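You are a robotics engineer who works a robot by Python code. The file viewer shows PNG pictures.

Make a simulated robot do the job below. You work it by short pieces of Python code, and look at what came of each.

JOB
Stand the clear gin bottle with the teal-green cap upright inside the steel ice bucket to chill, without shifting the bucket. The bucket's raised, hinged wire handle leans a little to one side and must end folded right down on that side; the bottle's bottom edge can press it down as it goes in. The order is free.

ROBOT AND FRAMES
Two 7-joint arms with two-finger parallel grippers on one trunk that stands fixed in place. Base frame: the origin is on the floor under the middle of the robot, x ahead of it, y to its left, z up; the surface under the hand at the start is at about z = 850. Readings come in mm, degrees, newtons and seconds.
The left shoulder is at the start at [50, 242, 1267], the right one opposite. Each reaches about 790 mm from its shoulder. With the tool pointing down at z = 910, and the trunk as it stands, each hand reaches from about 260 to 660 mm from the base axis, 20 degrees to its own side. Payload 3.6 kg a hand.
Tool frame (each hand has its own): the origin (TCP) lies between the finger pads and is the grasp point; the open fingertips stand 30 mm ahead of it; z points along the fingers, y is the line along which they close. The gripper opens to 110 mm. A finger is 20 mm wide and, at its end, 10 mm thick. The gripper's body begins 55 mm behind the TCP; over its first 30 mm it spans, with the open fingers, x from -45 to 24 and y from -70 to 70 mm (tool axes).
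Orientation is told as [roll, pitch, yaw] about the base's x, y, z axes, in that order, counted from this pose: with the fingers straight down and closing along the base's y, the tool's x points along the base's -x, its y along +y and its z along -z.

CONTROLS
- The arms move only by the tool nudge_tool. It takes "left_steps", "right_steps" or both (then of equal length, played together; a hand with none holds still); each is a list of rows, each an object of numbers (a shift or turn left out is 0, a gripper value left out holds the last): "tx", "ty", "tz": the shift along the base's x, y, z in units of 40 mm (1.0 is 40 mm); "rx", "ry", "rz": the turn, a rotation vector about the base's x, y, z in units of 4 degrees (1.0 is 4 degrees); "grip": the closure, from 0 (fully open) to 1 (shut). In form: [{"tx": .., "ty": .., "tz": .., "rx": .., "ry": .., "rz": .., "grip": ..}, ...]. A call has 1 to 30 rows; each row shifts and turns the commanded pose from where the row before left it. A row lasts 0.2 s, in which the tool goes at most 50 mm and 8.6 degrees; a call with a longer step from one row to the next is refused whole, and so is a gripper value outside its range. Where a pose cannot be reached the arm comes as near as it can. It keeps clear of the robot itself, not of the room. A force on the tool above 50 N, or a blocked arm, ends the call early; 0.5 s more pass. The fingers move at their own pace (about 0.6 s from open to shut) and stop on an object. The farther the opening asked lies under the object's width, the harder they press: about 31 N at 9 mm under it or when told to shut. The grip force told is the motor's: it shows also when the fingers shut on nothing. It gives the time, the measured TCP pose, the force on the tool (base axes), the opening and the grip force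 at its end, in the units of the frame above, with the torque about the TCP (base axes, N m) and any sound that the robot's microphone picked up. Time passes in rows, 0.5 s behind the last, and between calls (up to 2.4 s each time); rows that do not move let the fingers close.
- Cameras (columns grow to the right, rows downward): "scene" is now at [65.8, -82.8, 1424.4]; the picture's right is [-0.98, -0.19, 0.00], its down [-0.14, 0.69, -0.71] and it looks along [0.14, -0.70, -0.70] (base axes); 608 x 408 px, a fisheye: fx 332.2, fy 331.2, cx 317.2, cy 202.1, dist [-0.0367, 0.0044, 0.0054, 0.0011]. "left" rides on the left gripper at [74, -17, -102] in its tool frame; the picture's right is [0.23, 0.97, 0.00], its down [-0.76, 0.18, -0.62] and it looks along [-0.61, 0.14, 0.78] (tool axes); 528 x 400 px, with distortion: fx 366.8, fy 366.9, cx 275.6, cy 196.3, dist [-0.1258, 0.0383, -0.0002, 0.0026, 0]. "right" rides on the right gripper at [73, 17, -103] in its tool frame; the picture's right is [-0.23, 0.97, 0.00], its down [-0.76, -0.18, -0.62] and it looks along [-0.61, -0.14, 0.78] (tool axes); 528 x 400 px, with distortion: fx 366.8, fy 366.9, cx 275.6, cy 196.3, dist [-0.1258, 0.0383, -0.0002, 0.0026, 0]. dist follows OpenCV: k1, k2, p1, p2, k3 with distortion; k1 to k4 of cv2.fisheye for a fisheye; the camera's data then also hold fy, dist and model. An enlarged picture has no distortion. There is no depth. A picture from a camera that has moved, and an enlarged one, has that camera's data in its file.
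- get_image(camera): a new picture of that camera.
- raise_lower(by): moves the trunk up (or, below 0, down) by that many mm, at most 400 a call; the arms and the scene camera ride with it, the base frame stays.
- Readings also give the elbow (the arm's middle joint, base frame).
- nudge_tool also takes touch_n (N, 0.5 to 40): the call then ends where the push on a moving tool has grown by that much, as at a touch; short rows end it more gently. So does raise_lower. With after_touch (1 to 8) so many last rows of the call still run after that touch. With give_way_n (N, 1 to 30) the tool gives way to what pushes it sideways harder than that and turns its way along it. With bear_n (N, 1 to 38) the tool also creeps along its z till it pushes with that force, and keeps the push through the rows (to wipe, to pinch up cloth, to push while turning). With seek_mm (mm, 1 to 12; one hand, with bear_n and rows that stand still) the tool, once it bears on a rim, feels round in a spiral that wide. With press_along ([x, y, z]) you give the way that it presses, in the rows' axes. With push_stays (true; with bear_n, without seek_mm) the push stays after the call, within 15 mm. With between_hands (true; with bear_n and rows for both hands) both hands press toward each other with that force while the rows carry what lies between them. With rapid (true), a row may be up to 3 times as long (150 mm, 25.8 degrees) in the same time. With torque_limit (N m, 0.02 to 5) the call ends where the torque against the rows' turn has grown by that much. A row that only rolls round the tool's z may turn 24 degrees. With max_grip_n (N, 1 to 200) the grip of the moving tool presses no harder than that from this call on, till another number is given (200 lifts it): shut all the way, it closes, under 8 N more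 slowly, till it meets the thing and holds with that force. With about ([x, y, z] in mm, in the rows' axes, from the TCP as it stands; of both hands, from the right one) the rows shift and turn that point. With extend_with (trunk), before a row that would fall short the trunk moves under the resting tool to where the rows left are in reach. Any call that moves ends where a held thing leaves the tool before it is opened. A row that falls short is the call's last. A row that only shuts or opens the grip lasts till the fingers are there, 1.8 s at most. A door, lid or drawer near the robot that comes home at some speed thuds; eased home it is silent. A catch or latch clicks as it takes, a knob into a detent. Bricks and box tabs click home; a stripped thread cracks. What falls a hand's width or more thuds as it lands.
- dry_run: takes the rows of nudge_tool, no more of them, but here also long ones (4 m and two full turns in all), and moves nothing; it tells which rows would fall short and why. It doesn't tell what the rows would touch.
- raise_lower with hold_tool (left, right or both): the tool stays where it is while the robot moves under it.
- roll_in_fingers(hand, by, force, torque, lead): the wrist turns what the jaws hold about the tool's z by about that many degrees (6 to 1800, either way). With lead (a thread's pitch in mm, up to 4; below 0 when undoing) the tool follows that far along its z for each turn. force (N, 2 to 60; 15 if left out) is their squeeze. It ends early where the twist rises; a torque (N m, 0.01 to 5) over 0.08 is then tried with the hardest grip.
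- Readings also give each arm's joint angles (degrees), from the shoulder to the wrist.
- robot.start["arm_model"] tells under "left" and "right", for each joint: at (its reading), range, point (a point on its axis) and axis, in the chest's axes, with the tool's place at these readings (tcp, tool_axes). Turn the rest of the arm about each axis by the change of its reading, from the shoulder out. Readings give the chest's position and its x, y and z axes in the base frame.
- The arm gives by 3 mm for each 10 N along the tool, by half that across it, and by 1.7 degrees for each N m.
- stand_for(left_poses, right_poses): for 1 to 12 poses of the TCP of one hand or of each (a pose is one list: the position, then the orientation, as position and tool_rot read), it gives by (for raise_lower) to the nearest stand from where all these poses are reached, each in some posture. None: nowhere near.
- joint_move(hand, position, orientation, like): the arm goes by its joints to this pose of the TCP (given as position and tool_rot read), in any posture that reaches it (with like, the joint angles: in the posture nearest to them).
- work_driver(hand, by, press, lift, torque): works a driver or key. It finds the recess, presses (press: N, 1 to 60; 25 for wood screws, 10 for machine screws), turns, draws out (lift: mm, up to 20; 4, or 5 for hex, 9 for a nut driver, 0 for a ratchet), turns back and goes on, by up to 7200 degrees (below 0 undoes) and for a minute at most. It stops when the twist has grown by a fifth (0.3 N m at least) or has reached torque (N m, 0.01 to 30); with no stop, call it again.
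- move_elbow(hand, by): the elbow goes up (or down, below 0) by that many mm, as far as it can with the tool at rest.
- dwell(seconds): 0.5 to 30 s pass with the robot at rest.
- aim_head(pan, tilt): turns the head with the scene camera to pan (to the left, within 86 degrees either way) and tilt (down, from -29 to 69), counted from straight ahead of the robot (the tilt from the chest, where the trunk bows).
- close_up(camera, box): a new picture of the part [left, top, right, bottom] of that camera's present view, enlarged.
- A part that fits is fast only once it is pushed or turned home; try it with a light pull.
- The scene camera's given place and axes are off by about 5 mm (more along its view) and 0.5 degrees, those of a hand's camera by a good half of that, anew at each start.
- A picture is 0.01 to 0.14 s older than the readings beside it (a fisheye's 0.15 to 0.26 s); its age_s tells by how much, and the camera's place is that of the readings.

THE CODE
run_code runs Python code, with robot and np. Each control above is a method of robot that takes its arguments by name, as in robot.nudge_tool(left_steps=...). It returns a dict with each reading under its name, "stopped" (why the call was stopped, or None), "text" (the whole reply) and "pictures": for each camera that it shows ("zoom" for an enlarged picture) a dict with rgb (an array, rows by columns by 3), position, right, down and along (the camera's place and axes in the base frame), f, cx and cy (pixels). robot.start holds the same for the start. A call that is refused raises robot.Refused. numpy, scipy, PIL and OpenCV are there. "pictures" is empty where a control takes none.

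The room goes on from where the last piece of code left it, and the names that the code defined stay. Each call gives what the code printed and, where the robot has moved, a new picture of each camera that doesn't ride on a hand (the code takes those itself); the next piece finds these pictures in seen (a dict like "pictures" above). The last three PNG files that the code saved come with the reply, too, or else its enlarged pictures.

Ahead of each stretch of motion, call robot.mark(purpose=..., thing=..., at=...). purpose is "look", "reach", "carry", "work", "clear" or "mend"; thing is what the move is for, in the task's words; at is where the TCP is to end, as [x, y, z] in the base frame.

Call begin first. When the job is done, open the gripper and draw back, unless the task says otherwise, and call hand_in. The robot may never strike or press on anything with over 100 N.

Request:
begin()

```text
The code runs in /workdir/runs/start0.
time_s: 0.0
left_position: [410.9, -28.2, 1357.7]
left_tool_rot: [0.0, 0.0, 0.1]
left_ft_force: [0.8, 0.0, -0.7]
left_moment: [0.01, 0.0, -0.01]
left_opening: 110.2
left_finger_force: 0.1
left_joint angles: [138.0, 1.5, -98.3, 67.7, -91.2, 124.8, -156.7]
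left_elbow: [281.5, 219.4, 1475.6]
right_position: [302.1, -367.1, 1266.1]
right_tool_rot: [0.0, -0.1, 0.1]
right_ft_force: [-0.1, -0.3, 0.4]
right_moment: [0.05, -0.01, 0.01]
right_opening: 110.0
right_finger_force: 0.1
right_joint angles: [17.7, 133.7, 1.1, 122.9, 163.9, -96.3, 53.4]
right_elbow: [28.5, -468.2, 1483.6]
trunk travel left (down, up): [-382.0, 381.0]
chest position: [31.0, -0.3, 1269.9]
chest axes: [[0.9964, 0.0, -0.0844], [0.0, 1.0, 0.0002], [0.0844, -0.0002, 0.9964]]
head pan, tilt: [-78.9, 44.6]
at 0 s; pictures: scene
```

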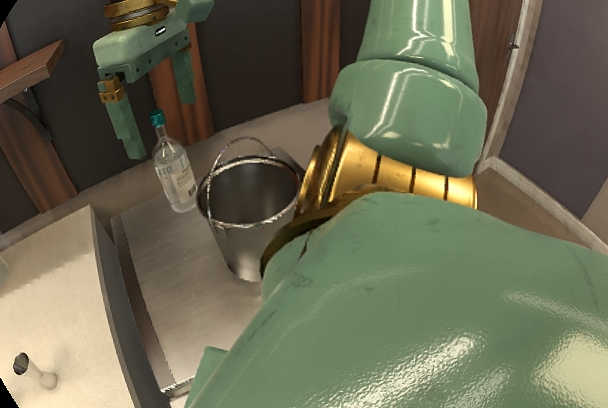

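```python
import pprint
from PIL import Image
print(robot.start.keys())
pprint.pprint({k:v for k,v in robot.start.items() if k!='pictures'})
p=robot.start['pictures']['scene']
print({k:v for k,v in p.items() if k!='rgb'})
def save(p,name,scale=1):
    im=Image.fromarray(np.asarray(p['rgb']).astype(np.uint8))
    if scale!=1: im=im.resize((int(im.width*scale),int(im.height*scale)),Image.LANCZOS)
    im.save(name)
L0=robot.get_image(camera='left')['pictures']['left']
R0=robot.get_image(camera='right')['pictures']['right']
save(L0,'l0.png',2);save(R0,'r0.png',2)
Z0=robot.close_up(camera='scene',box=[120,90,340,300])['pictures']['zoom']
save(Z0,'z0.png')
for q in (L0,R0,Z0): print({k:v for k,v in q.items() if k!='rgb'}, q['rgb'].shape)
```

```text
dict_keys(['stopped', 'text', 'time_s', 'left_position', 'left_tool_rot', 'left_ft_force', 'left_moment', 'left_opening', 'left_finger_force', 'left_joint angles', 'left_elbow', 'right_position', 'right_tool_rot', 'right_ft_force', 'right_moment', 'right_opening', 'right_finger_force', 'right_joint angles', 'right_elbow', 'trunk travel left (down, up)', 'chest position', 'chest axes', 'head pan, tilt', 'pictures', 'arm_model'])
{'arm_model': {'left': {'at': [137.96,
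                               1.49,
                               -98.3,
                               67.74,
                               -91.15,
                               124.8,
                               -156.7],
                        'axis': [[0.0, -1.0, 0.0002],
                                 [-0.7429, 0.0001, 0.6694],
                                 [-0.6692, -0.0262, -0.7426],
                                 [0.7326, 0.1441, -0.6653],
                                 [-0.3687, 0.9056, -0.2098],
                                 [0.2982, 0.7959, 0.527],
                                 [-0.0842, 0.0003, 0.9964]],
                        'point': [[19.5, 173.9, 0.2],
                                  [19.5, 242.0, 0.2],
                                  [82.2, 244.4, 69.7],
                                  [231.9, 221.3, 229.6],
                                  [282.6, 149.5, 269.9],
                                  [354.8, -27.9, 311.0],
                                  [359.5, -27.9, 256.2]],
                        'range': [[-66.0, 170.0],
                                  [-23.0, 147.0],
                                  [-147.0, 147.0],
                                  [2.0, 144.0],
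                                  [-164.0, 164.0],
                                  [-164.0, 164.0],
                                  [-172.0, 172.0]],
                        'slides': [False,
                                   False,
                                   False,
                                   False,
                                   False,
                                   False,
                                   False],
                        'tcp': [370.8, -27.9, 121.6],
                        'tool_axes': [[-0.9964, -0.0013, -0.0843],
                                      [-0.0012, 1.0, -0.0004],
                                      [0.0842, -0.0003, -0.9964]]},
               'right': {'at': [17.74,
                                133.68,
                                1.13,
                                122.95,
                                163.86,
                                -96.29,
                                53.37],
                         'axis': [[0.0, -1.0, 0.0002],
                                  [-0.9524, 0.0, -0.305],
                                  [-0.2106, -0.7231, 0.6578],
                                  [-0.2393, 0.6906, 0.6825],
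                                  [0.9099, 0.4047, -0.0905],
                                  [0.7357, -0.5163, -0.4385],
                                  [0.0857, -0.0005, -0.9963]],
                         'point': [[19.5, -173.4, 0.3],
                                   [19.5, -241.5, 0.3],
                                   [-0.2, -309.2, 61.8],
                                   [-18.6, -466.7, 214.8],
                                   [75.2, -446.9, 227.6],
                                   [253.4, -367.6, 209.9],
                                   [258.1, -367.6, 155.1]],
                         'range': [[-66.0, 170.0],
                                   [-23.0, 147.0],
                                   [-147.0, 147.0],
                                   [2.0, 144.0],
                                   [-164.0, 164.0],
                                   [-164.0, 164.0],
                                   [-172.0, 172.0]],
                         'slides': [False,
                                    False,
                                    False,
                                    False,
                                    False,
                                    False,
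                                    False],
                         'tcp': [269.7, -367.7, 20.6],
                         'tool_axes': [[-0.9963, -0.0009, -0.0857],
                                       [-0.0008, 1.0, -0.0005],
                                       [0.0857, -0.0005, -0.9963]]}},
 'chest axes': [[0.9964, 0.0, -0.0844],
                [0.0, 1.0, 0.0002],
                [0.0844, -0.0002, 0.9964]],
 'chest position': [31.0, -0.3, 1269.9],
 'head pan, tilt': [-78.9, 44.6],
 'left_elbow': [281.5, 219.4, 1475.6],
 'left_finger_force': 0.1,
 'left_ft_force': [0.8, 0.0, -0.7],
 'left_joint angles': [138.0, 1.5, -98.3, 67.7, -91.2, 124.8, -156.7],
 'left_moment': [0.01, 0.0, -0.01],
 'left_opening': 110.2,
 'left_position': [410.9, -28.2, 1357.7],
 'left_tool_rot': [0.0, 0.0, 0.1],
 'right_elbow': [28.5, -468.2, 1483.6],
 'right_finger_force': 0.1,
 'right_ft_force': [-0.1, -0.3, 0.4],
 'right_joint angles': [17.7, 133.7, 1.1, 122.9, 163.9, -96.3, 53.4],
 'right_moment': [0.05, -0.01, 0.01],
 'right_opening': 110.0,
 'right_position': [302.1, -367.1, 1266.1],
 'right_tool_rot': [0.0, -0.1, 0.1],
 'stopped': None,
 'text': 'time_s: 0.0\n'
         'left_position: [410.9, -28.2, 1357.7]\n'
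         'left_tool_rot: [0.0, 0.0, 0.1]\n'
         'left_ft_force: [0.8, 0.0, -0.7]\n'
         'left_moment: [0.01, 0.0, -0.01]\n'
         'left_opening: 110.2\n'
         'left_finger_force: 0.1\n'
         'left_joint angles: [138.0, 1.5, -98.3, 67.7, -91.2, 124.8, -156.7]\n'
         'left_elbow: [281.5, 219.4, 1475.6]\n'
         'right_position: [302.1, -367.1, 1266.1]\n'
         'right_tool_rot: [0.0, -0.1, 0.1]\n'
         'right_ft_force: [-0.1, -0.3, 0.4]\n'
         'right_moment: [0.05, -0.01, 0.01]\n'
         'right_opening: 110.0\n'
         'right_finger_force: 0.1\n'
         'right_joint angles: [17.7, 133.7, 1.1, 122.9, 163.9, -96.3, 53.4]\n'
         'right_elbow: [28.5, -468.2, 1483.6]\n'
         'trunk travel left (down, up): [-382.0, 381.0]\n'
         'chest position: [31.0, -0.3, 1269.9]\n'
         'chest axes: [[0.9964, 0.0, -0.0844], [0.0, 1.0, 0.0002], [0.0844, '
         '-0.0002, 0.9964]]\n'
         'head pan, tilt: [-78.9, 44.6]',
 'time_s': 0.0,
 'trunk travel left (down, up)': [-382.0, 381.0]}
{'position': array([  65.8,  -82.8, 1424.4]), 'right': array([-9.813e-01, -1.926e-01,  3.000e-04]), 'down': array([-0.1355,  0.6896, -0.7114]), 'along': array([ 0.1368, -0.6981, -0.7028]), 'f': 332.2, 'cx': 317.2, 'cy': 202.1, 'fy': 331.2, 'dist': array([-0.0367,  0.0044,  0.0054,  0.0011]), 'model': 'fisheye', 'age_s': 0.167}
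{'position': array([ 335.9,  -45.4, 1461. ]), 'right': array([-0.2283,  0.9736, -0.0018]), 'down': array([0.761 , 0.1796, 0.6235]), 'along': array([ 0.6073,  0.141 , -0.7818]), 'f': 366.8, 'cx': 275.6, 'cy': 196.3, 'fy': 366.9, 'dist': array([-0.1258,  0.0383, -0.0002,  0.0026,  0.    ]), 'model': 'radial', 'age_s': 0.048} (400, 528, 3)
{'position': array([ 227.8, -351.8, 1367.7]), 'right': array([0.2279, 0.9737, 0.0014]), 'down': array([ 0.7606, -0.1789,  0.6241]), 'along': array([ 0.6079, -0.1412, -0.7813]), 'f': 366.8, 'cx': 275.6, 'cy': 196.3, 'fy': 366.9, 'dist': array([-0.1258,  0.0383, -0.0002,  0.0026,  0.    ]), 'model': 'radial', 'age_s': 0.035} (400, 528, 3)
{'position': array([  65.8,  -82.8, 1424.4]), 'right': array([-9.813e-01, -1.926e-01,  3.000e-04]), 'down': array([-0.1355,  0.6896, -0.7114]), 'along': array([ 0.1368, -0.6981, -0.7028]), 'f': 764.6, 'cx': 552.8, 'cy': 325.5, 'age_s': 0.167} (608, 608, 3)
at 0 s; pictures: l0.png, r0.png, z0.png
```

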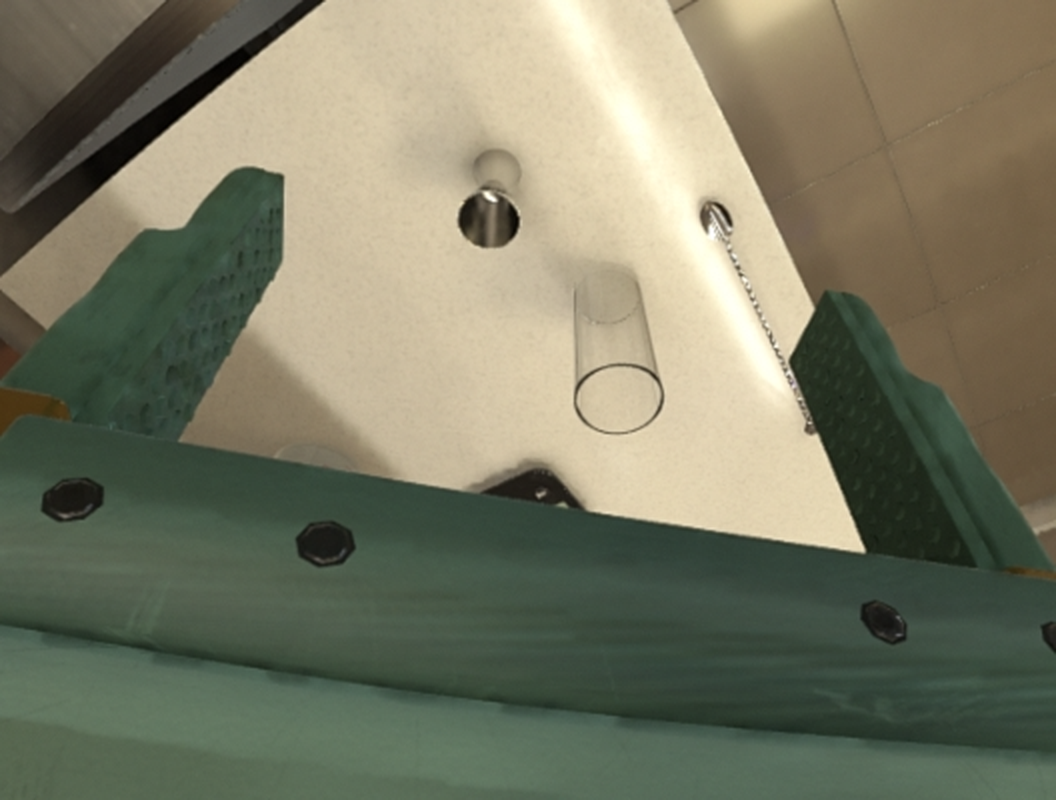

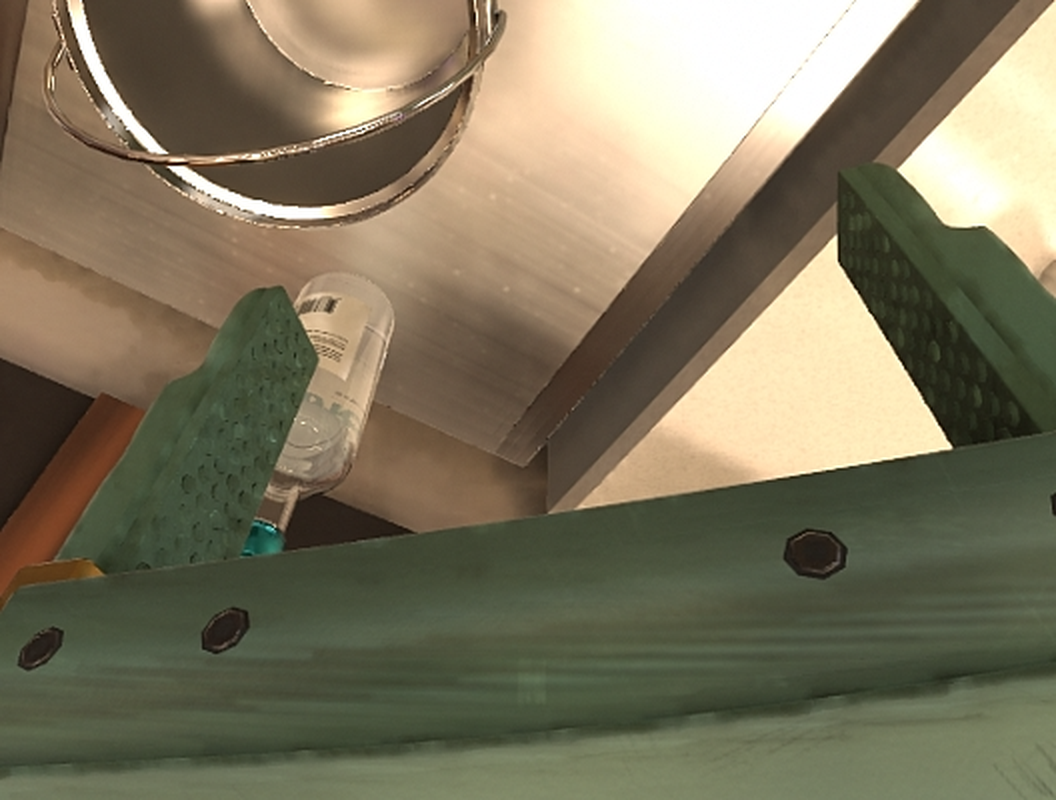

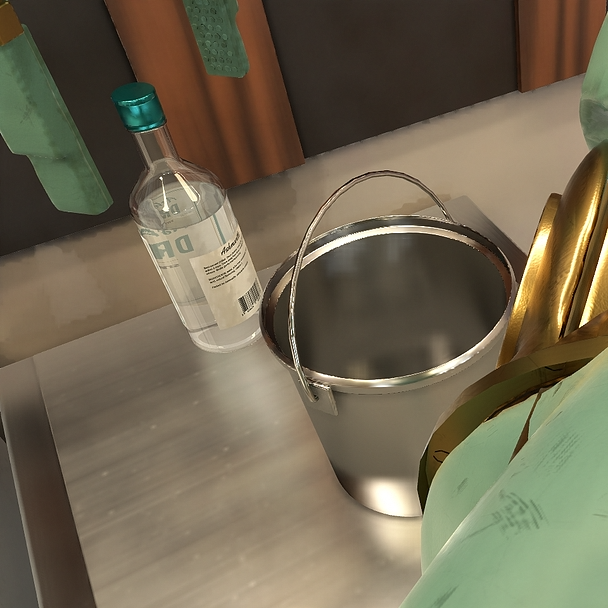

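```python
import cv2
def zoom(cam,box):
    return robot.close_up(camera=cam,box=box)['pictures']['zoom']
ZB=zoom('scene',[185,125,325,265])
save(ZB,'zb.png',1.6)
ZG=zoom('scene',[125,100,245,220])
save(ZG,'zg.png',1.6)
ZR=zoom('right',[0,0,280,280])
save(ZR,'zr.png',1.6)
for q in (ZB,ZG,ZR): print({k:v for k,v in q.items() if k!='rgb'}, q['rgb'].shape)
```

```text
{'position': array([  65.8,  -82.8, 1424.4]), 'right': array([-9.813e-01, -1.926e-01,  3.000e-04]), 'down': array([-0.1355,  0.6896, -0.7114]), 'along': array([ 0.1368, -0.6981, -0.7028]), 'f': 1327.7, 'cx': 574.9, 'cy': 335.5, 'age_s': 0.167} (608, 608, 3)
{'position': array([  65.8,  -82.8, 1424.4]), 'right': array([-9.813e-01, -1.926e-01,  3.000e-04]), 'down': array([-0.1355,  0.6896, -0.7114]), 'along': array([ 0.1368, -0.6981, -0.7028]), 'f': 1291.2, 'cx': 894.0, 'cy': 502.0, 'age_s': 0.167} (608, 608, 3)
{'position': array([ 227.8, -351.8, 1367.7]), 'right': array([0.2279, 0.9737, 0.0014]), 'down': array([ 0.7606, -0.1789,  0.6241]), 'along': array([ 0.6079, -0.1412, -0.7813]), 'f': 477.1, 'cx': 399.1, 'cy': 281.3, 'age_s': 0.035} (399, 528, 3)
at 0 s; pictures: zb.png, zg.png, zr.png
```

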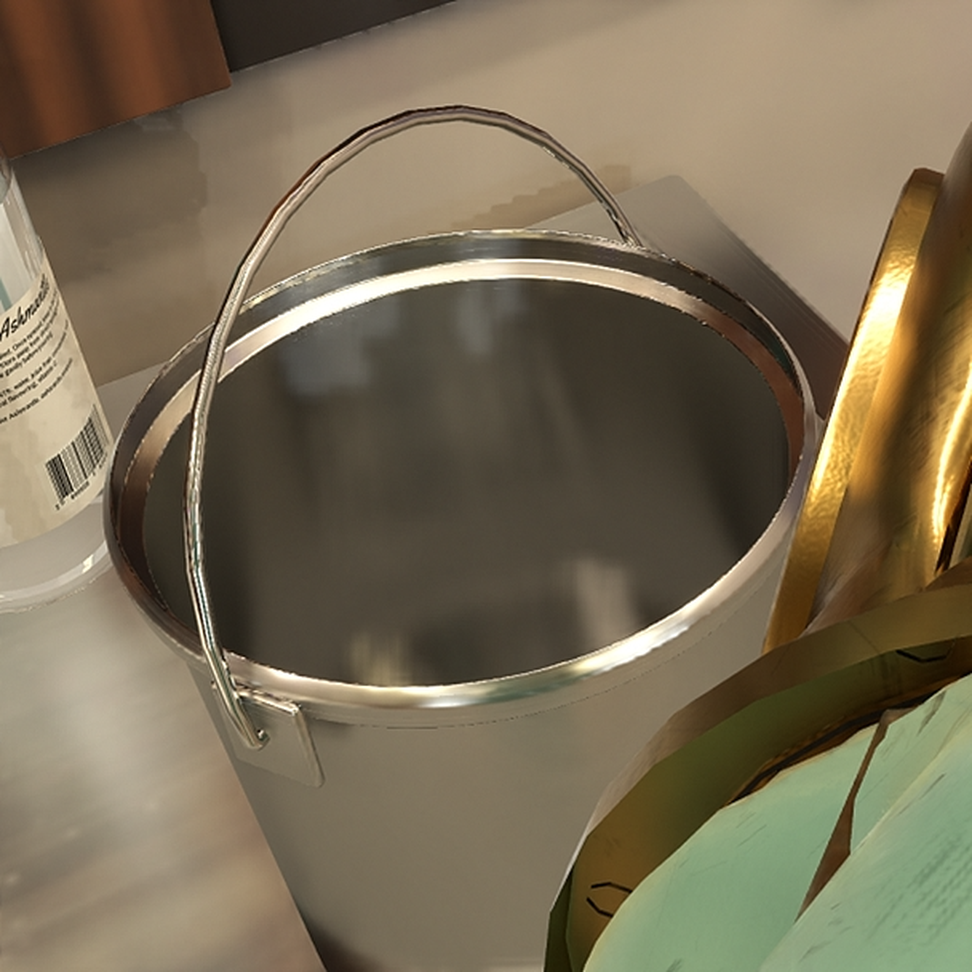

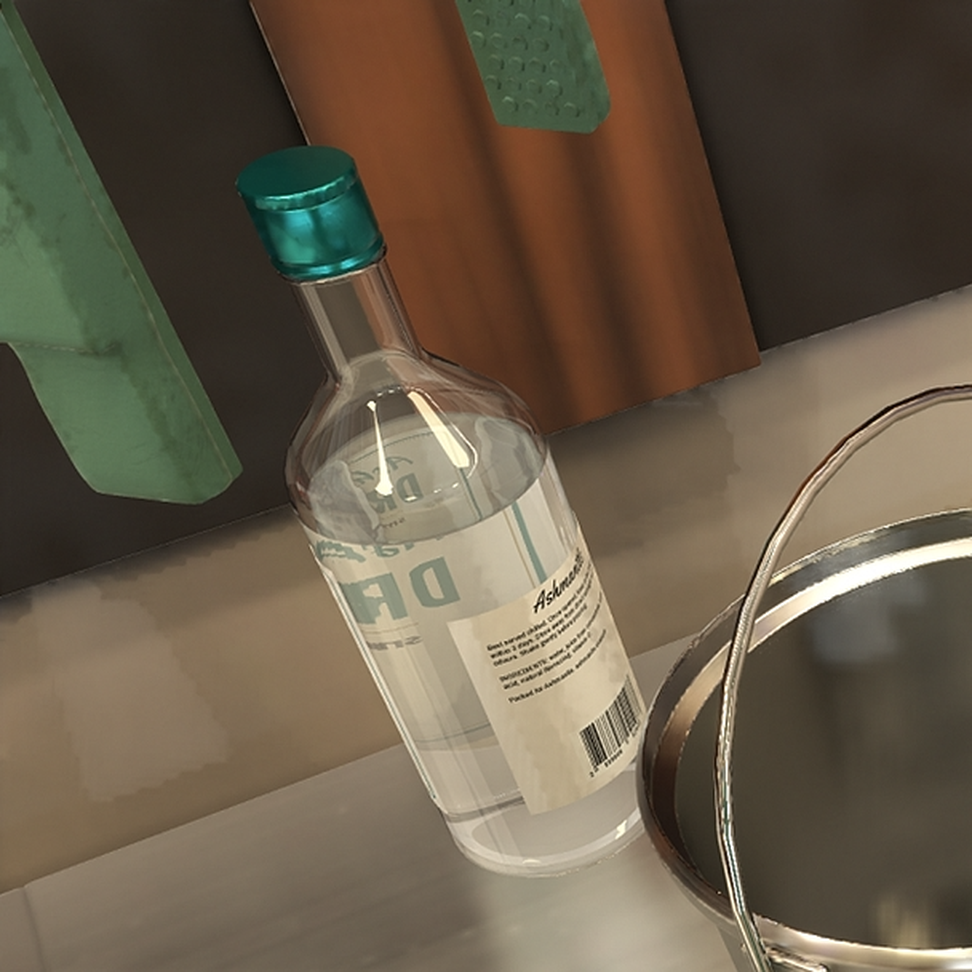

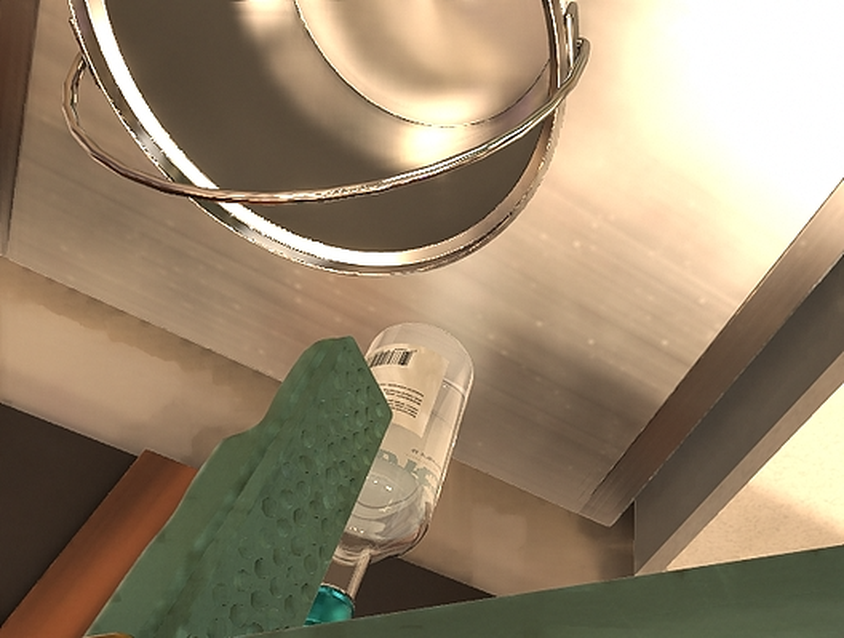

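```python
from scipy.optimize import least_squares
from scipy.spatial.transform import Rotation as Rot
from PIL import ImageDraw
def axes(p):
    return np.array([p['right'],p['down'],p['along']],float)
def Kof(p): return np.array([[p['f'],0,p['cx']],[0,p.get('fy',p['f']),p['cy']],[0,0,1.]])
def ray(p,u,v,s=1):
    u=(u+.5)/s-.5; v=(v+.5)/s-.5
    pt=np.array([[[u,v]]],float)
    m=p.get('model')
    if m=='fisheye': x,y=cv2.fisheye.undistortPoints(pt,Kof(p),np.array(p['dist'],float))[0,0]
    elif m=='radial': x,y=cv2.undistortPoints(pt,Kof(p),np.array(p['dist'],float))[0,0]
    else: x,y=(u-p['cx'])/p['f'],(v-p['cy'])/p['f']
    d=np.array([x,y,1.])@axes(p)
    return np.array(p['position'],float),d/np.linalg.norm(d)
def proj(p,P,s=1):
    P=np.atleast_2d(np.array(P,float))
    c=(P-np.array(p['position']))@axes(p).T
    m=p.get('model')
    if m=='fisheye': uv=cv2.fisheye.projectPoints(c.reshape(-1,1,3),np.zeros(3),np.zeros(3),Kof(p),np.array(p['dist'],float))[0].reshape(-1,2)
    elif m=='radial': uv=cv2.projectPoints(c.reshape(-1,1,3),np.zeros(3),np.zeros(3),Kof(p),np.array(p['dist'],float))[0].reshape(-1,2)
    else: uv=c[:,:2]/c[:,2:]*p['f']+[p['cx'],p['cy']]
    return (uv+.5)*s-.5
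def onz(r,z):
    o,d=r; return o+d*(z-o[2])/d[2]
def tri(*rs):
    A=np.zeros((3,3));b=np.zeros(3)
    for o,d in rs:
        M=np.eye(3)-np.outer(d,d);A+=M;b+=M@o
    P=np.linalg.solve(A,b)
    return P,[float(np.linalg.norm(np.cross(P-o,d))) for o,d in rs]
np.set_printoptions(precision=1,suppress=True)
ZR1=zoom('right',[0,0,140,105]); ZR2=zoom('right',[130,0,270,120]); ZR3=zoom('right',[90,125,240,290])
save(ZR1,'zr1.png',2);save(ZR2,'zr2.png',2);save(ZR3,'zr3.png',2)
for q in (ZR1,ZR2,ZR3): print(q['f'],q['cx'],q['cy'],q['rgb'].shape)
print('hinge',tri(ray(ZB,258,742,1.6),ray(ZR,578,42,1.6)))
print('cap bottom',tri(ray(ZG,330,248,1.6),ray(ZR,330,605,1.6)))
```

```text
1169.9 972.9 694.1 (399, 528, 3)
1117.7 508.1 632.7 (399, 528, 3)
851.8 530.6 172.0 (399, 528, 3)
hinge (array([ 289.6, -388.3, 1014.9]), [4.669905282822261, 4.669905282822246])
cap bottom (array([ 519. , -596.1, 1087.4]), [3.7731002925449184, 3.7731002925449926])
at 0 s; pictures: zr1.png, zr2.png, zr3.png
```

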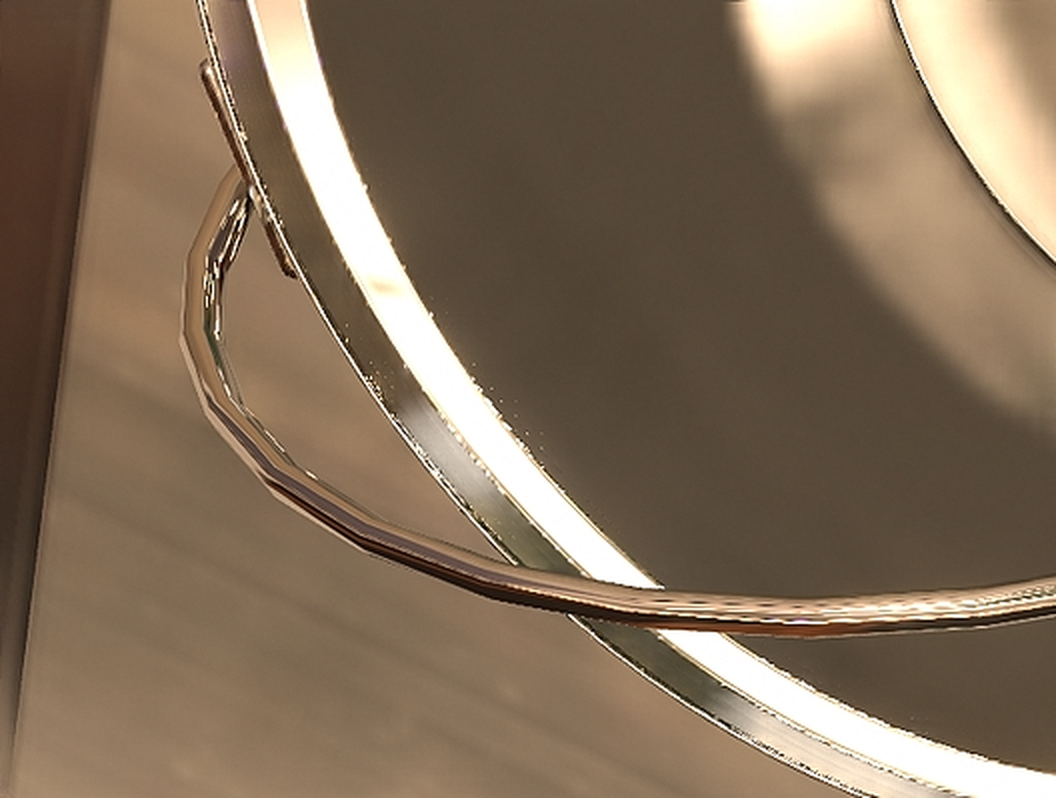

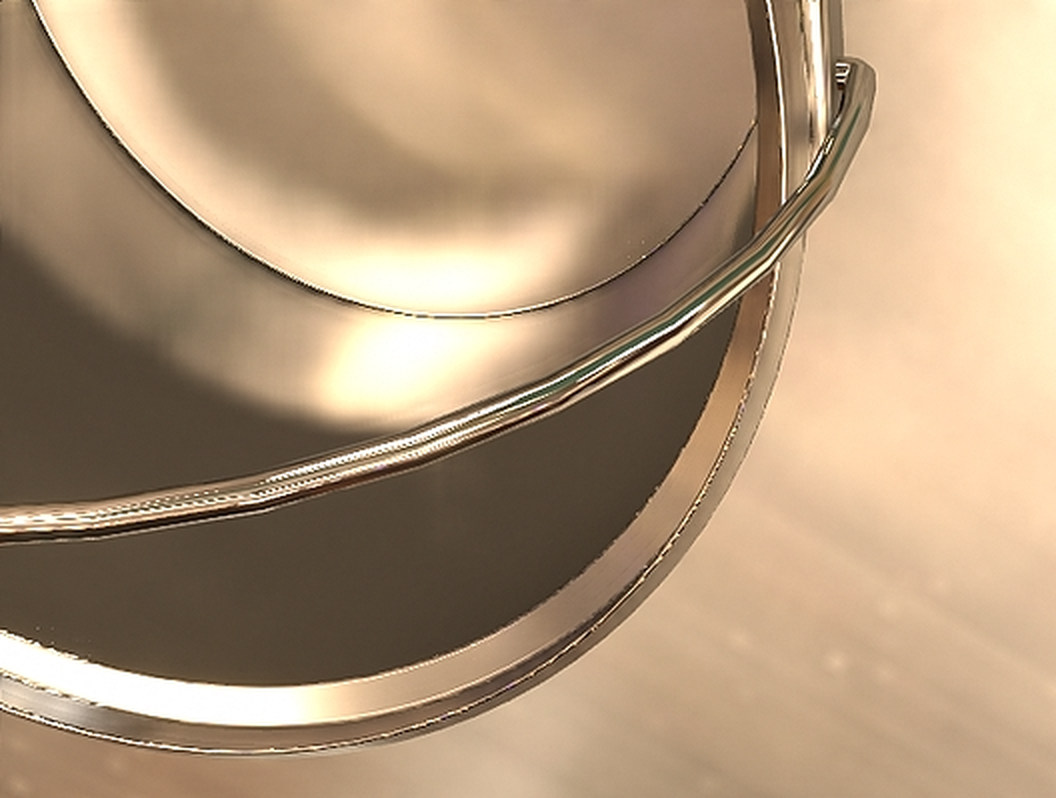

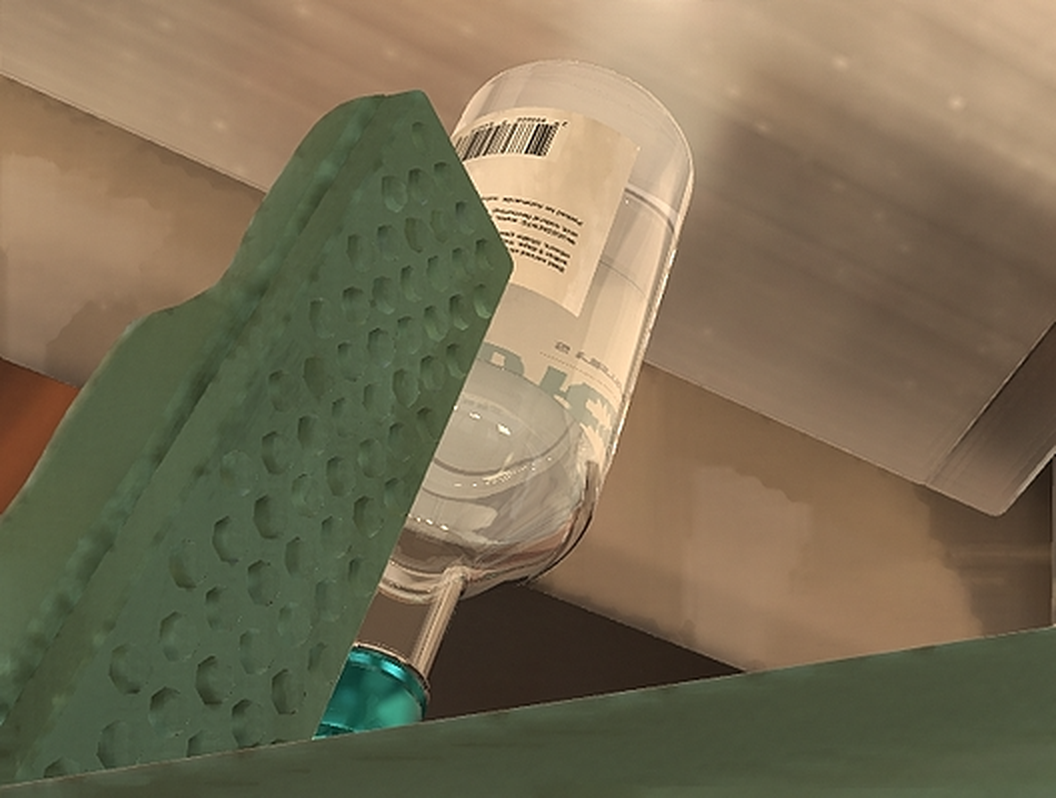

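```python
pairs={'lab_tl':((ZG,447,622,1.6),(ZR3,578,317,2)),'lab_bl':((ZG,531,813,1.6),(ZR3,637,148,2)),
'bar':((ZG,580,731,1.6),(ZR3,547,156,2)),'dig':((ZG,592,774,1.6),(ZR3,565,124,2)),'tab':((ZG,22,888,1.6),(ZR3,925,484,2)),
'hinge':((ZB,254,741,1.6),(ZR2,862,70,2))}
for k,(a,b) in pairs.items(): print(k,tri(ray(*a),ray(*b)))
rimS=[(ZB,u,v,1.6) for u,v in [(103,520),(115,445),(160,372),(300,272),(400,240),(500,229),(600,236),(700,272),(770,322),(812,395),(115,570),(160,632)]]
rimR=[(ZR1,u,v,2) for u,v in [(197,5),(300,285),(380,415),(480,535),(620,660),(760,760)]]+[(ZR2,u,v,2) for u,v in [(100,742),(260,757),(400,742),(560,680),(680,570),(760,420),(800,290)]]
hanS=[(ZB,u,v,1.6) for u,v in [(254,741),(228,695),(207,630),(193,540),(198,440),(215,350),(248,270),(290,207),(345,152),(400,122),(455,112),(505,120),(550,144),(595,185),(625,228)]]
hanR=[(ZR1,u,v,2) for u,v in [(235,190),(207,260),(202,335),(225,410),(280,482),(370,537),(500,582),(650,608),(800,617),(1000,605)]]+[(ZR2,u,v,2) for u,v in [(100,520),(260,492),(420,448),(560,392),(680,322),(765,255),(825,180),(860,110),(862,70)]]
def adj(r,c):
    o,d=r; return o+c[:3],Rot.from_rotvec(np.radians(c[3:])).apply(d)
rS=[ray(*a) for a in rimS];rR=[ray(*a) for a in rimR];hS=[ray(*a) for a in hanS];hR=[ray(*a) for a in hanR]
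pS=[ray(*a) for a,b in pairs.values()];pR=[ray(*b) for a,b in pairs.values()]
def handle_pts(cx,cy,hz,az,lean,a,b,n=400):
    ax=np.array([np.cos(np.radians(az)),np.sin(np.radians(az)),0]);nn=np.array([ax[1],-ax[0],0])
    up=np.array([0,0,1.])*np.cos(np.radians(lean))+nn*np.sin(np.radians(lean))
    t=np.linspace(0,np.pi,n)
    return np.array([cx,cy,hz])+np.outer(a*np.cos(t),ax)+np.outer(b*np.sin(t),up)
def dcurve(r,P):
    o,d=r
    Q=P-o; Q=Q-np.outer(Q@d,d)
    A=Q[:-1];B=Q[1:]-Q[:-1]
    t=np.clip(-(A*B).sum(1)/((B*B).sum(1)+1e-12),0,1)
    C=A+t[:,None]*B; n=np.linalg.norm(C,axis=1);i=n.argmin()
    return n[i]*np.sign(np.cross(B[i],C[i])@d)
def res(x):
    cS=x[:6];cR=x[6:12];cx,cy,rz,rr,hz,az,lean,a,b=x[12:]
    out=list(cS[:3]/5)+list(cS[3:]/.5)+list(cR[:3]/3)+list(cR[3:]/.3)
    for s,r in zip(pS,pR):
        s=adj(s,cS);r=adj(r,cR);n=np.cross(s[1],r[1]);out.append((s[0]-r[0])@n/np.linalg.norm(n)/.8)
    t=np.linspace(0,2*np.pi,360);C=np.c_[cx+rr*np.cos(t),cy+rr*np.sin(t),rz+0*t]
    H=handle_pts(cx,cy,hz,az,lean,a,b)
    for r in rS: out.append(dcurve(adj(r,cS),C)/1)
    for r in rR: out.append(dcurve(adj(r,cR),C)/1)
    for r in hS: out.append(dcurve(adj(r,cS),H)/.8)
    for r in hR: out.append(dcurve(adj(r,cR),H)/.8)
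    out+=list((tri(adj(pS[-1],cS),adj(pR[-1],cR))[0]-H[0])/1.5)
    return np.array(out)
x0=np.r_[np.zeros(12),250,-480,1030,100,1012,65,15,105,110]
s=least_squares(res,x0);x=s.x
print(np.round(x,2).tolist(),s.cost);print(res(x))
cS=x[:6];cR=x[6:12]
for k,a,b in zip(pairs,pS,pR): print(k,tri(adj(a,cS),adj(b,cR)))
cov=np.linalg.inv(s.jac.T@s.jac);print(np.sqrt(np.diag(cov)))
```

```text
lab_tl (array([ 501.8, -561. ,  965.9]), [4.416694424918464, 4.4166944249186075])
lab_bl (array([ 500.1, -560.1,  874.2]), [4.562671619845419, 4.562671619845527])
bar (array([ 478.6, -575.6,  906.1]), [4.234315210195612, 4.234315210195457])
dig (array([ 480.4, -575.4,  884. ]), [4.38688326216977, 4.3868832621697225])
tab (array([ 719.8, -526.1,  821.6]), [3.676953524249344, 3.6769535242491074])
hinge (array([ 289.1, -385.1, 1019. ]), [3.9446913299781787, 3.9446913299781134])
[-3.59, -3.36, 1.13, 0.24, -0.02, -0.35, 1.29, 1.21, -0.41, -0.02, 0.02, 0.03, 264.98, -485.08, 1034.47, 95.73, 1019.91, 77.6, 16.24, 102.0, 99.57] 5.509341281019985
[-0.7 -0.7  0.2  0.5 -0.  -0.7  0.4  0.4 -0.1 -0.1  0.1  0.1  0.1  0.5
 -0.5 -0.1 -0.2  0.4  0.1  0.4  0.3 -0.5 -0.6 -0.4 -0.6  0.3 -0.1 -0.4
 -0.2 -0.5  0.7  0.3  0.2  0.3  0.6 -0.6  0.2  0.6  0.1 -0.9 -0.6  0.5
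  0.2 -0.1  0.3  0.   0.1 -0.4  0.1 -0.1 -0.5 -0.2  0.1  0.3  0.3 -0.4
 -0.4 -0.5  0.8  0.3 -0.1 -0.   0.6  0.2 -0.1 -0.2 -0.1 -0.   0.2  0.
  0.1  0.2  0.   0.2 -0.2  0.3 -0.5 -0.  -0.2 -0.1]
lab_tl (array([ 494.5, -557.9,  971.4]), [0.022912514226123306, 0.022912514226128534])
lab_bl (array([ 494.8, -558.8,  877.9]), [0.21395873321581085, 0.2139587332159469])
bar (array([ 473.8, -574.5,  909. ]), [0.21444056778956935, 0.21444056778964582])
dig (array([ 475.9, -574.7,  886.5]), [0.03989909116834559, 0.039899091168552586])
tab (array([ 704.3, -521.2,  834.5]), [0.09582932069565252, 0.09582932069584638])
hinge (array([ 286.8, -385.8, 1019.7]), [0.14480556411748094, 0.1448055641174657])
[3.6 4.5 3.6 0.3 0.3 0.3 2.7 2.9 2.7 0.3 0.3 0.3 3.5 5.  7.4 1.9 7.5 0.5
 0.6 2.1 2.6]
at 0 s; pictures: none, as the robot has not moved
```

```python
def rS_(p,u,v,s): return adj(ray(p,u,v,s),cS)
def rR_(p,u,v,s): return adj(ray(p,u,v,s),cR)
def vdist(r,c):
    o,d=r; n=np.array([-d[1],d[0]]);n/=np.linalg.norm(n)
    t=((np.array(c)-o[:2])@d[:2])/(d[:2]@d[:2])
    return (np.array(c)-o[:2])@n, o[2]+t*d[2]
bodyL=[rS_(ZG,u,v,1.6) for u,v in [(298,520),(345,622),(400,735),(440,820)]]
bodyR=[rS_(ZG,u,v,1.6) for u,v in [(553,462),(590,560),(625,655)]]
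bodyRR=[rR_(ZR3,u,v,2) for u,v in [(688,215),(660,310),(618,450)]]
capL=[rS_(ZG,u,v,1.6) for u,v in [(243,203),(268,255)]];capR=[rS_(ZG,u,v,1.6) for u,v in [(362,182),(380,232)]]
capRR=[rR_(ZR3,u,v,2) for u,v in [(426,708)]]
neckL=[rS_(ZG,u,v,1.6) for u,v in [(296,300),(322,355)]];neckR=[rS_(ZG,u,v,1.6) for u,v in [(392,280),(414,335)]]
neckRR=[rR_(ZR3,u,v,2) for u,v in [(453,615),(433,670)]]
def rb(y):
    c=y[:2]
    return [abs(vdist(r,c)[0])-y[2] for r in bodyL+bodyR+bodyRR]+[abs(vdist(r,c)[0])-y[3] for r in capL+capR+capRR]+[abs(vdist(r,c)[0])-y[4] for r in neckL+neckR+neckRR]
sb=least_squares(rb,[510,-595,38,16,14]);print(sb.x,np.array(rb(sb.x)))
BC=sb.x[:2]
for nme,(u,v) in dict(captop=(296,172),capbot=(330,252),neckbot=(378,372),shoulder=(420,472)).items(): print(nme,vdist(rS_(ZG,u,v,1.6),BC))
def circ(c,r,z,n=90):
    t=np.linspace(0,2*np.pi,n);return np.c_[c[0]+r*np.cos(t),c[1]+r*np.sin(t),z+0*t]
def adjpic(p,c):
    q=dict(p);R=Rot.from_rotvec(np.radians(c[3:]));q['position']=np.array(p['position'])+c[:3]
    for k in('right','down','along'): q[k]=R.apply(np.array(p[k],float))
    return q
def overlay(p,curves,name,s=1.6):
    im=Image.fromarray(np.asarray(p['rgb']).astype(np.uint8));im=im.resize((int(im.width*s),int(im.height*s)),Image.LANCZOS)
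    d=ImageDraw.Draw(im);cols=['red','lime','cyan','yellow','magenta','orange','white','blue']
    for i,C in enumerate(curves):
        uv=proj(p,C,s); d.line([tuple(q) for q in uv],fill=cols[i%8],width=1)
    im.save(name)
cur=[circ(BC,sb.x[2],850),circ(BC,sb.x[2]-4,850),circ(BC,sb.x[3],1118),circ(BC,sb.x[3],1092),circ(BC,sb.x[4],1052),circ(BC,sb.x[2],1020),circ((265,-485),95.7,1034.5),circ((265,-485),70,850),circ((265,-485),67,855)]
overlay(adjpic(ZG,cS),cur,'o1.png');overlay(adjpic(ZR,cR),cur,'o2.png',2);overlay(adjpic(Z0,cS),cur,'o3.png')
```

```text
[ 513.6 -595.9   42.1   16.5   14.2] [-0.5  0.1 -0.   0.3 -0.6 -0.1  0.   0.1  0.3  0.4  0.5  0.   0.4 -0.1
 -0.8  0.2 -0.3  0.2  0.2 -0.2 -0.1]
captop (np.float64(0.325112016944963), np.float64(1116.1292657979727))
capbot (np.float64(0.42774672583732476), np.float64(1088.7620036728767))
neckbot (np.float64(-0.2591047007343768), np.float64(1044.7089840261976))
shoulder (np.float64(-0.29149347384024055), np.float64(1004.4686634906591))
at 0 s; pictures: o1.png, o2.png, o3.png
```

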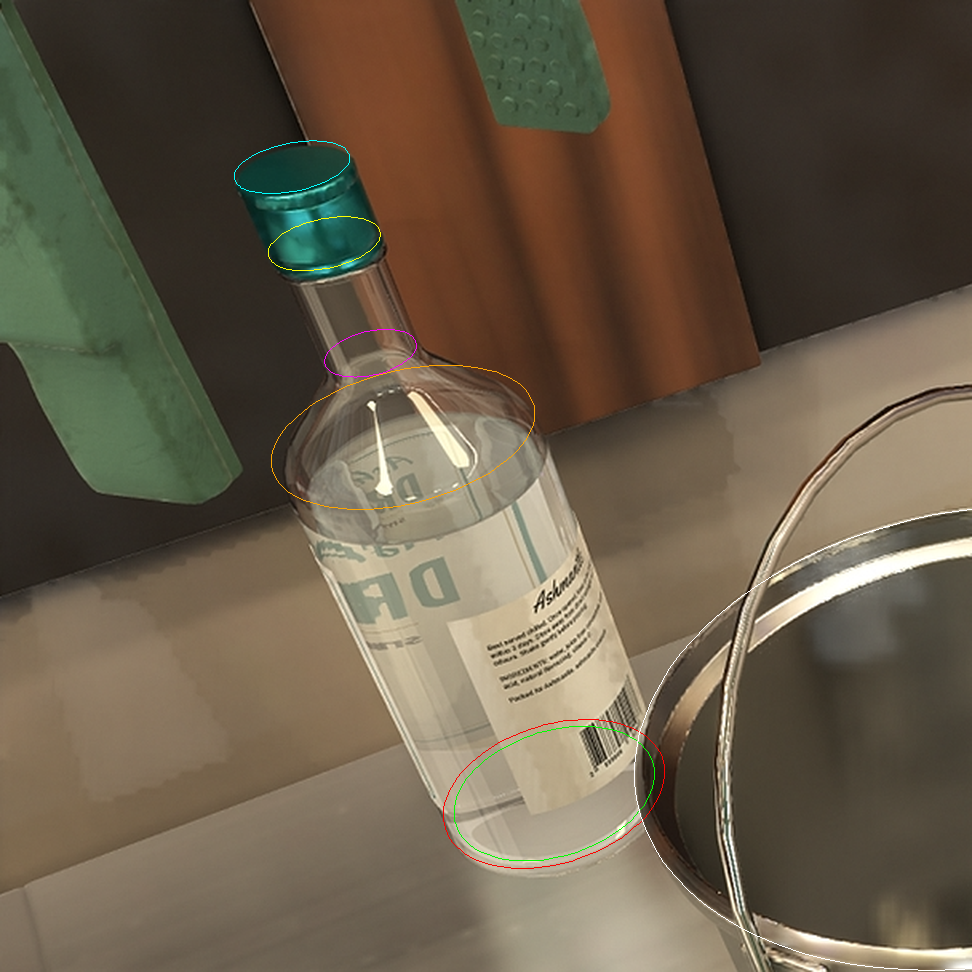

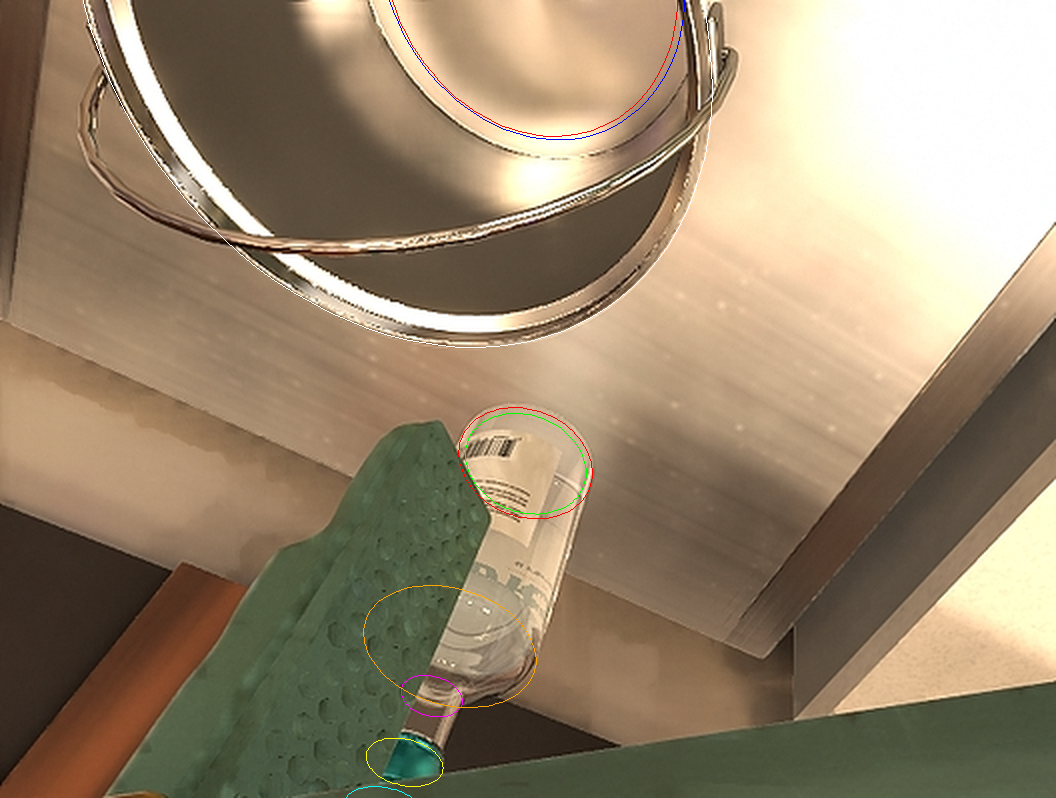

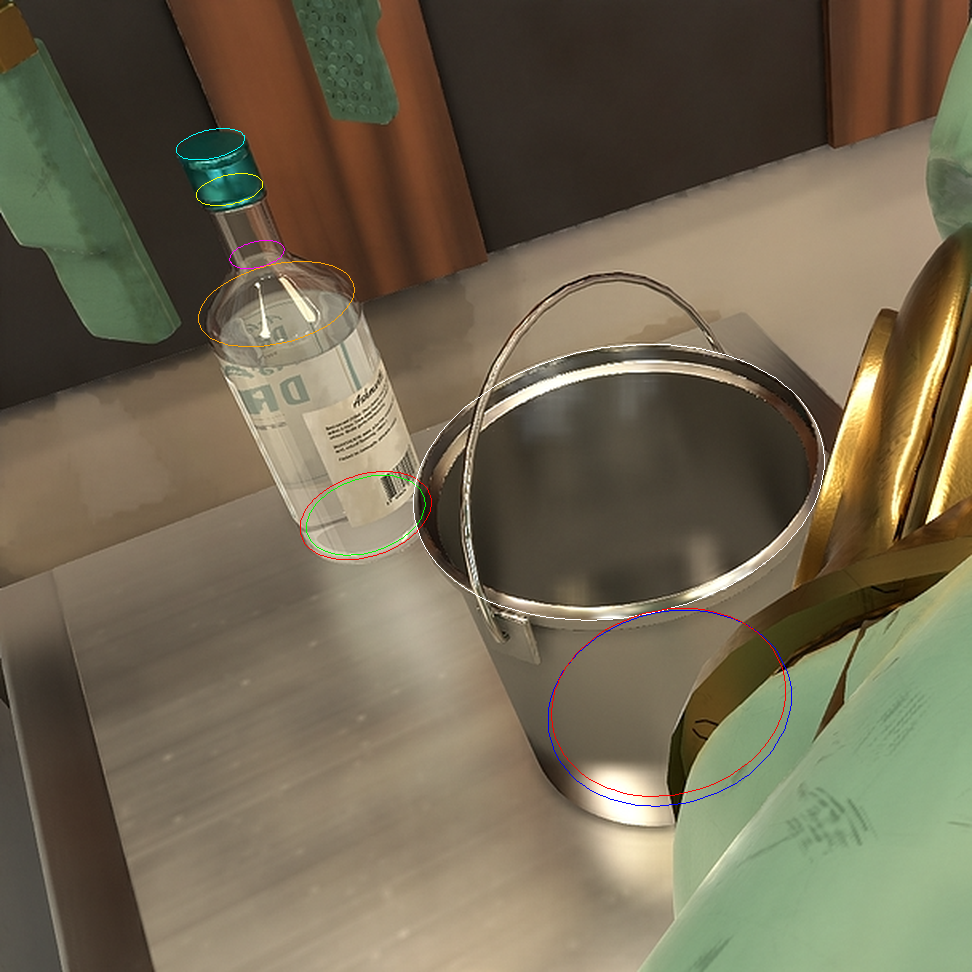

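```python
S0=robot.start['pictures']['scene']
print('wall foot',onz(rS_(ZG,0,600,1.6),0),onz(rS_(ZG,970,288,1.6),0))
print('table corner',onz(rS_(ZB,675,175,1.6),842))
R0m=np.array([[-1,0,0],[0,1,0],[0,0,-1.]])
def rotof(rpy): return Rot.from_euler('xyz',rpy,degrees=True)
def step(p0,r0,p1,r1,grip=None):
    d=(np.array(p1,float)-np.array(p0,float))/40
    rv=np.degrees((r1*r0.inv()).as_rotvec())/4
    row=dict(tx=float(d[0]),ty=float(d[1]),tz=float(d[2]),rx=float(rv[0]),ry=float(rv[1]),rz=float(rv[2]))
    if grip is not None: row['grip']=float(grip)
    return row
P0=np.array(robot.start['right_position']);Q0=rotof(robot.start['right_tool_rot'])
for yaw in (-12,-102,78):
    Q=rotof([0,0,yaw])
    wps=[[510,-593,1180],[510,-593,1098],[490,-585,1250],[400,-530,1400],[240,-480,1400],[335,-500,1295],[265,-485,1300],[265,-485,1100],[265,-485,1250]]
    rows=[];p=P0;q=Q0
    for w in wps: rows.append(step(p,q,w,Q));p=w;q=Q
    r=robot.dry_run(right_steps=rows);print(yaw,r['text'],'\n')
```

```text
wall foot [ 1915.8 -1510.9     0. ] [ 1099.2 -2317.      0. ]
table corner [ 330.2 -877.   842. ]
-12 right hand would fall short: row 4, 5, 6, 7 (row 4: joint 5 at its end (1 is at the shoulder); short by 92.0 mm and 0.0 degrees; another posture of the arm reaches the last pose; with extend_with the robot looks for a place from which the rows are in reach) 

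-102 right hand would fall short: row 4, 5, 6, 7 (row 4: joint 5 at its end (1 is at the shoulder); short by 90.0 mm and 0.0 degrees; another posture of the arm reaches the last pose; with extend_with the robot looks for a place from which the rows are in reach) 

78 right hand would fall short: row 4, 5, 6, 7 (row 4: joint 5 at its end (1 is at the shoulder); short by 90.0 mm and 0.0 degrees; another posture of the arm reaches the last pose; with extend_with the robot looks for a place from which the rows are in reach)
at 0 s; pictures: scene
```

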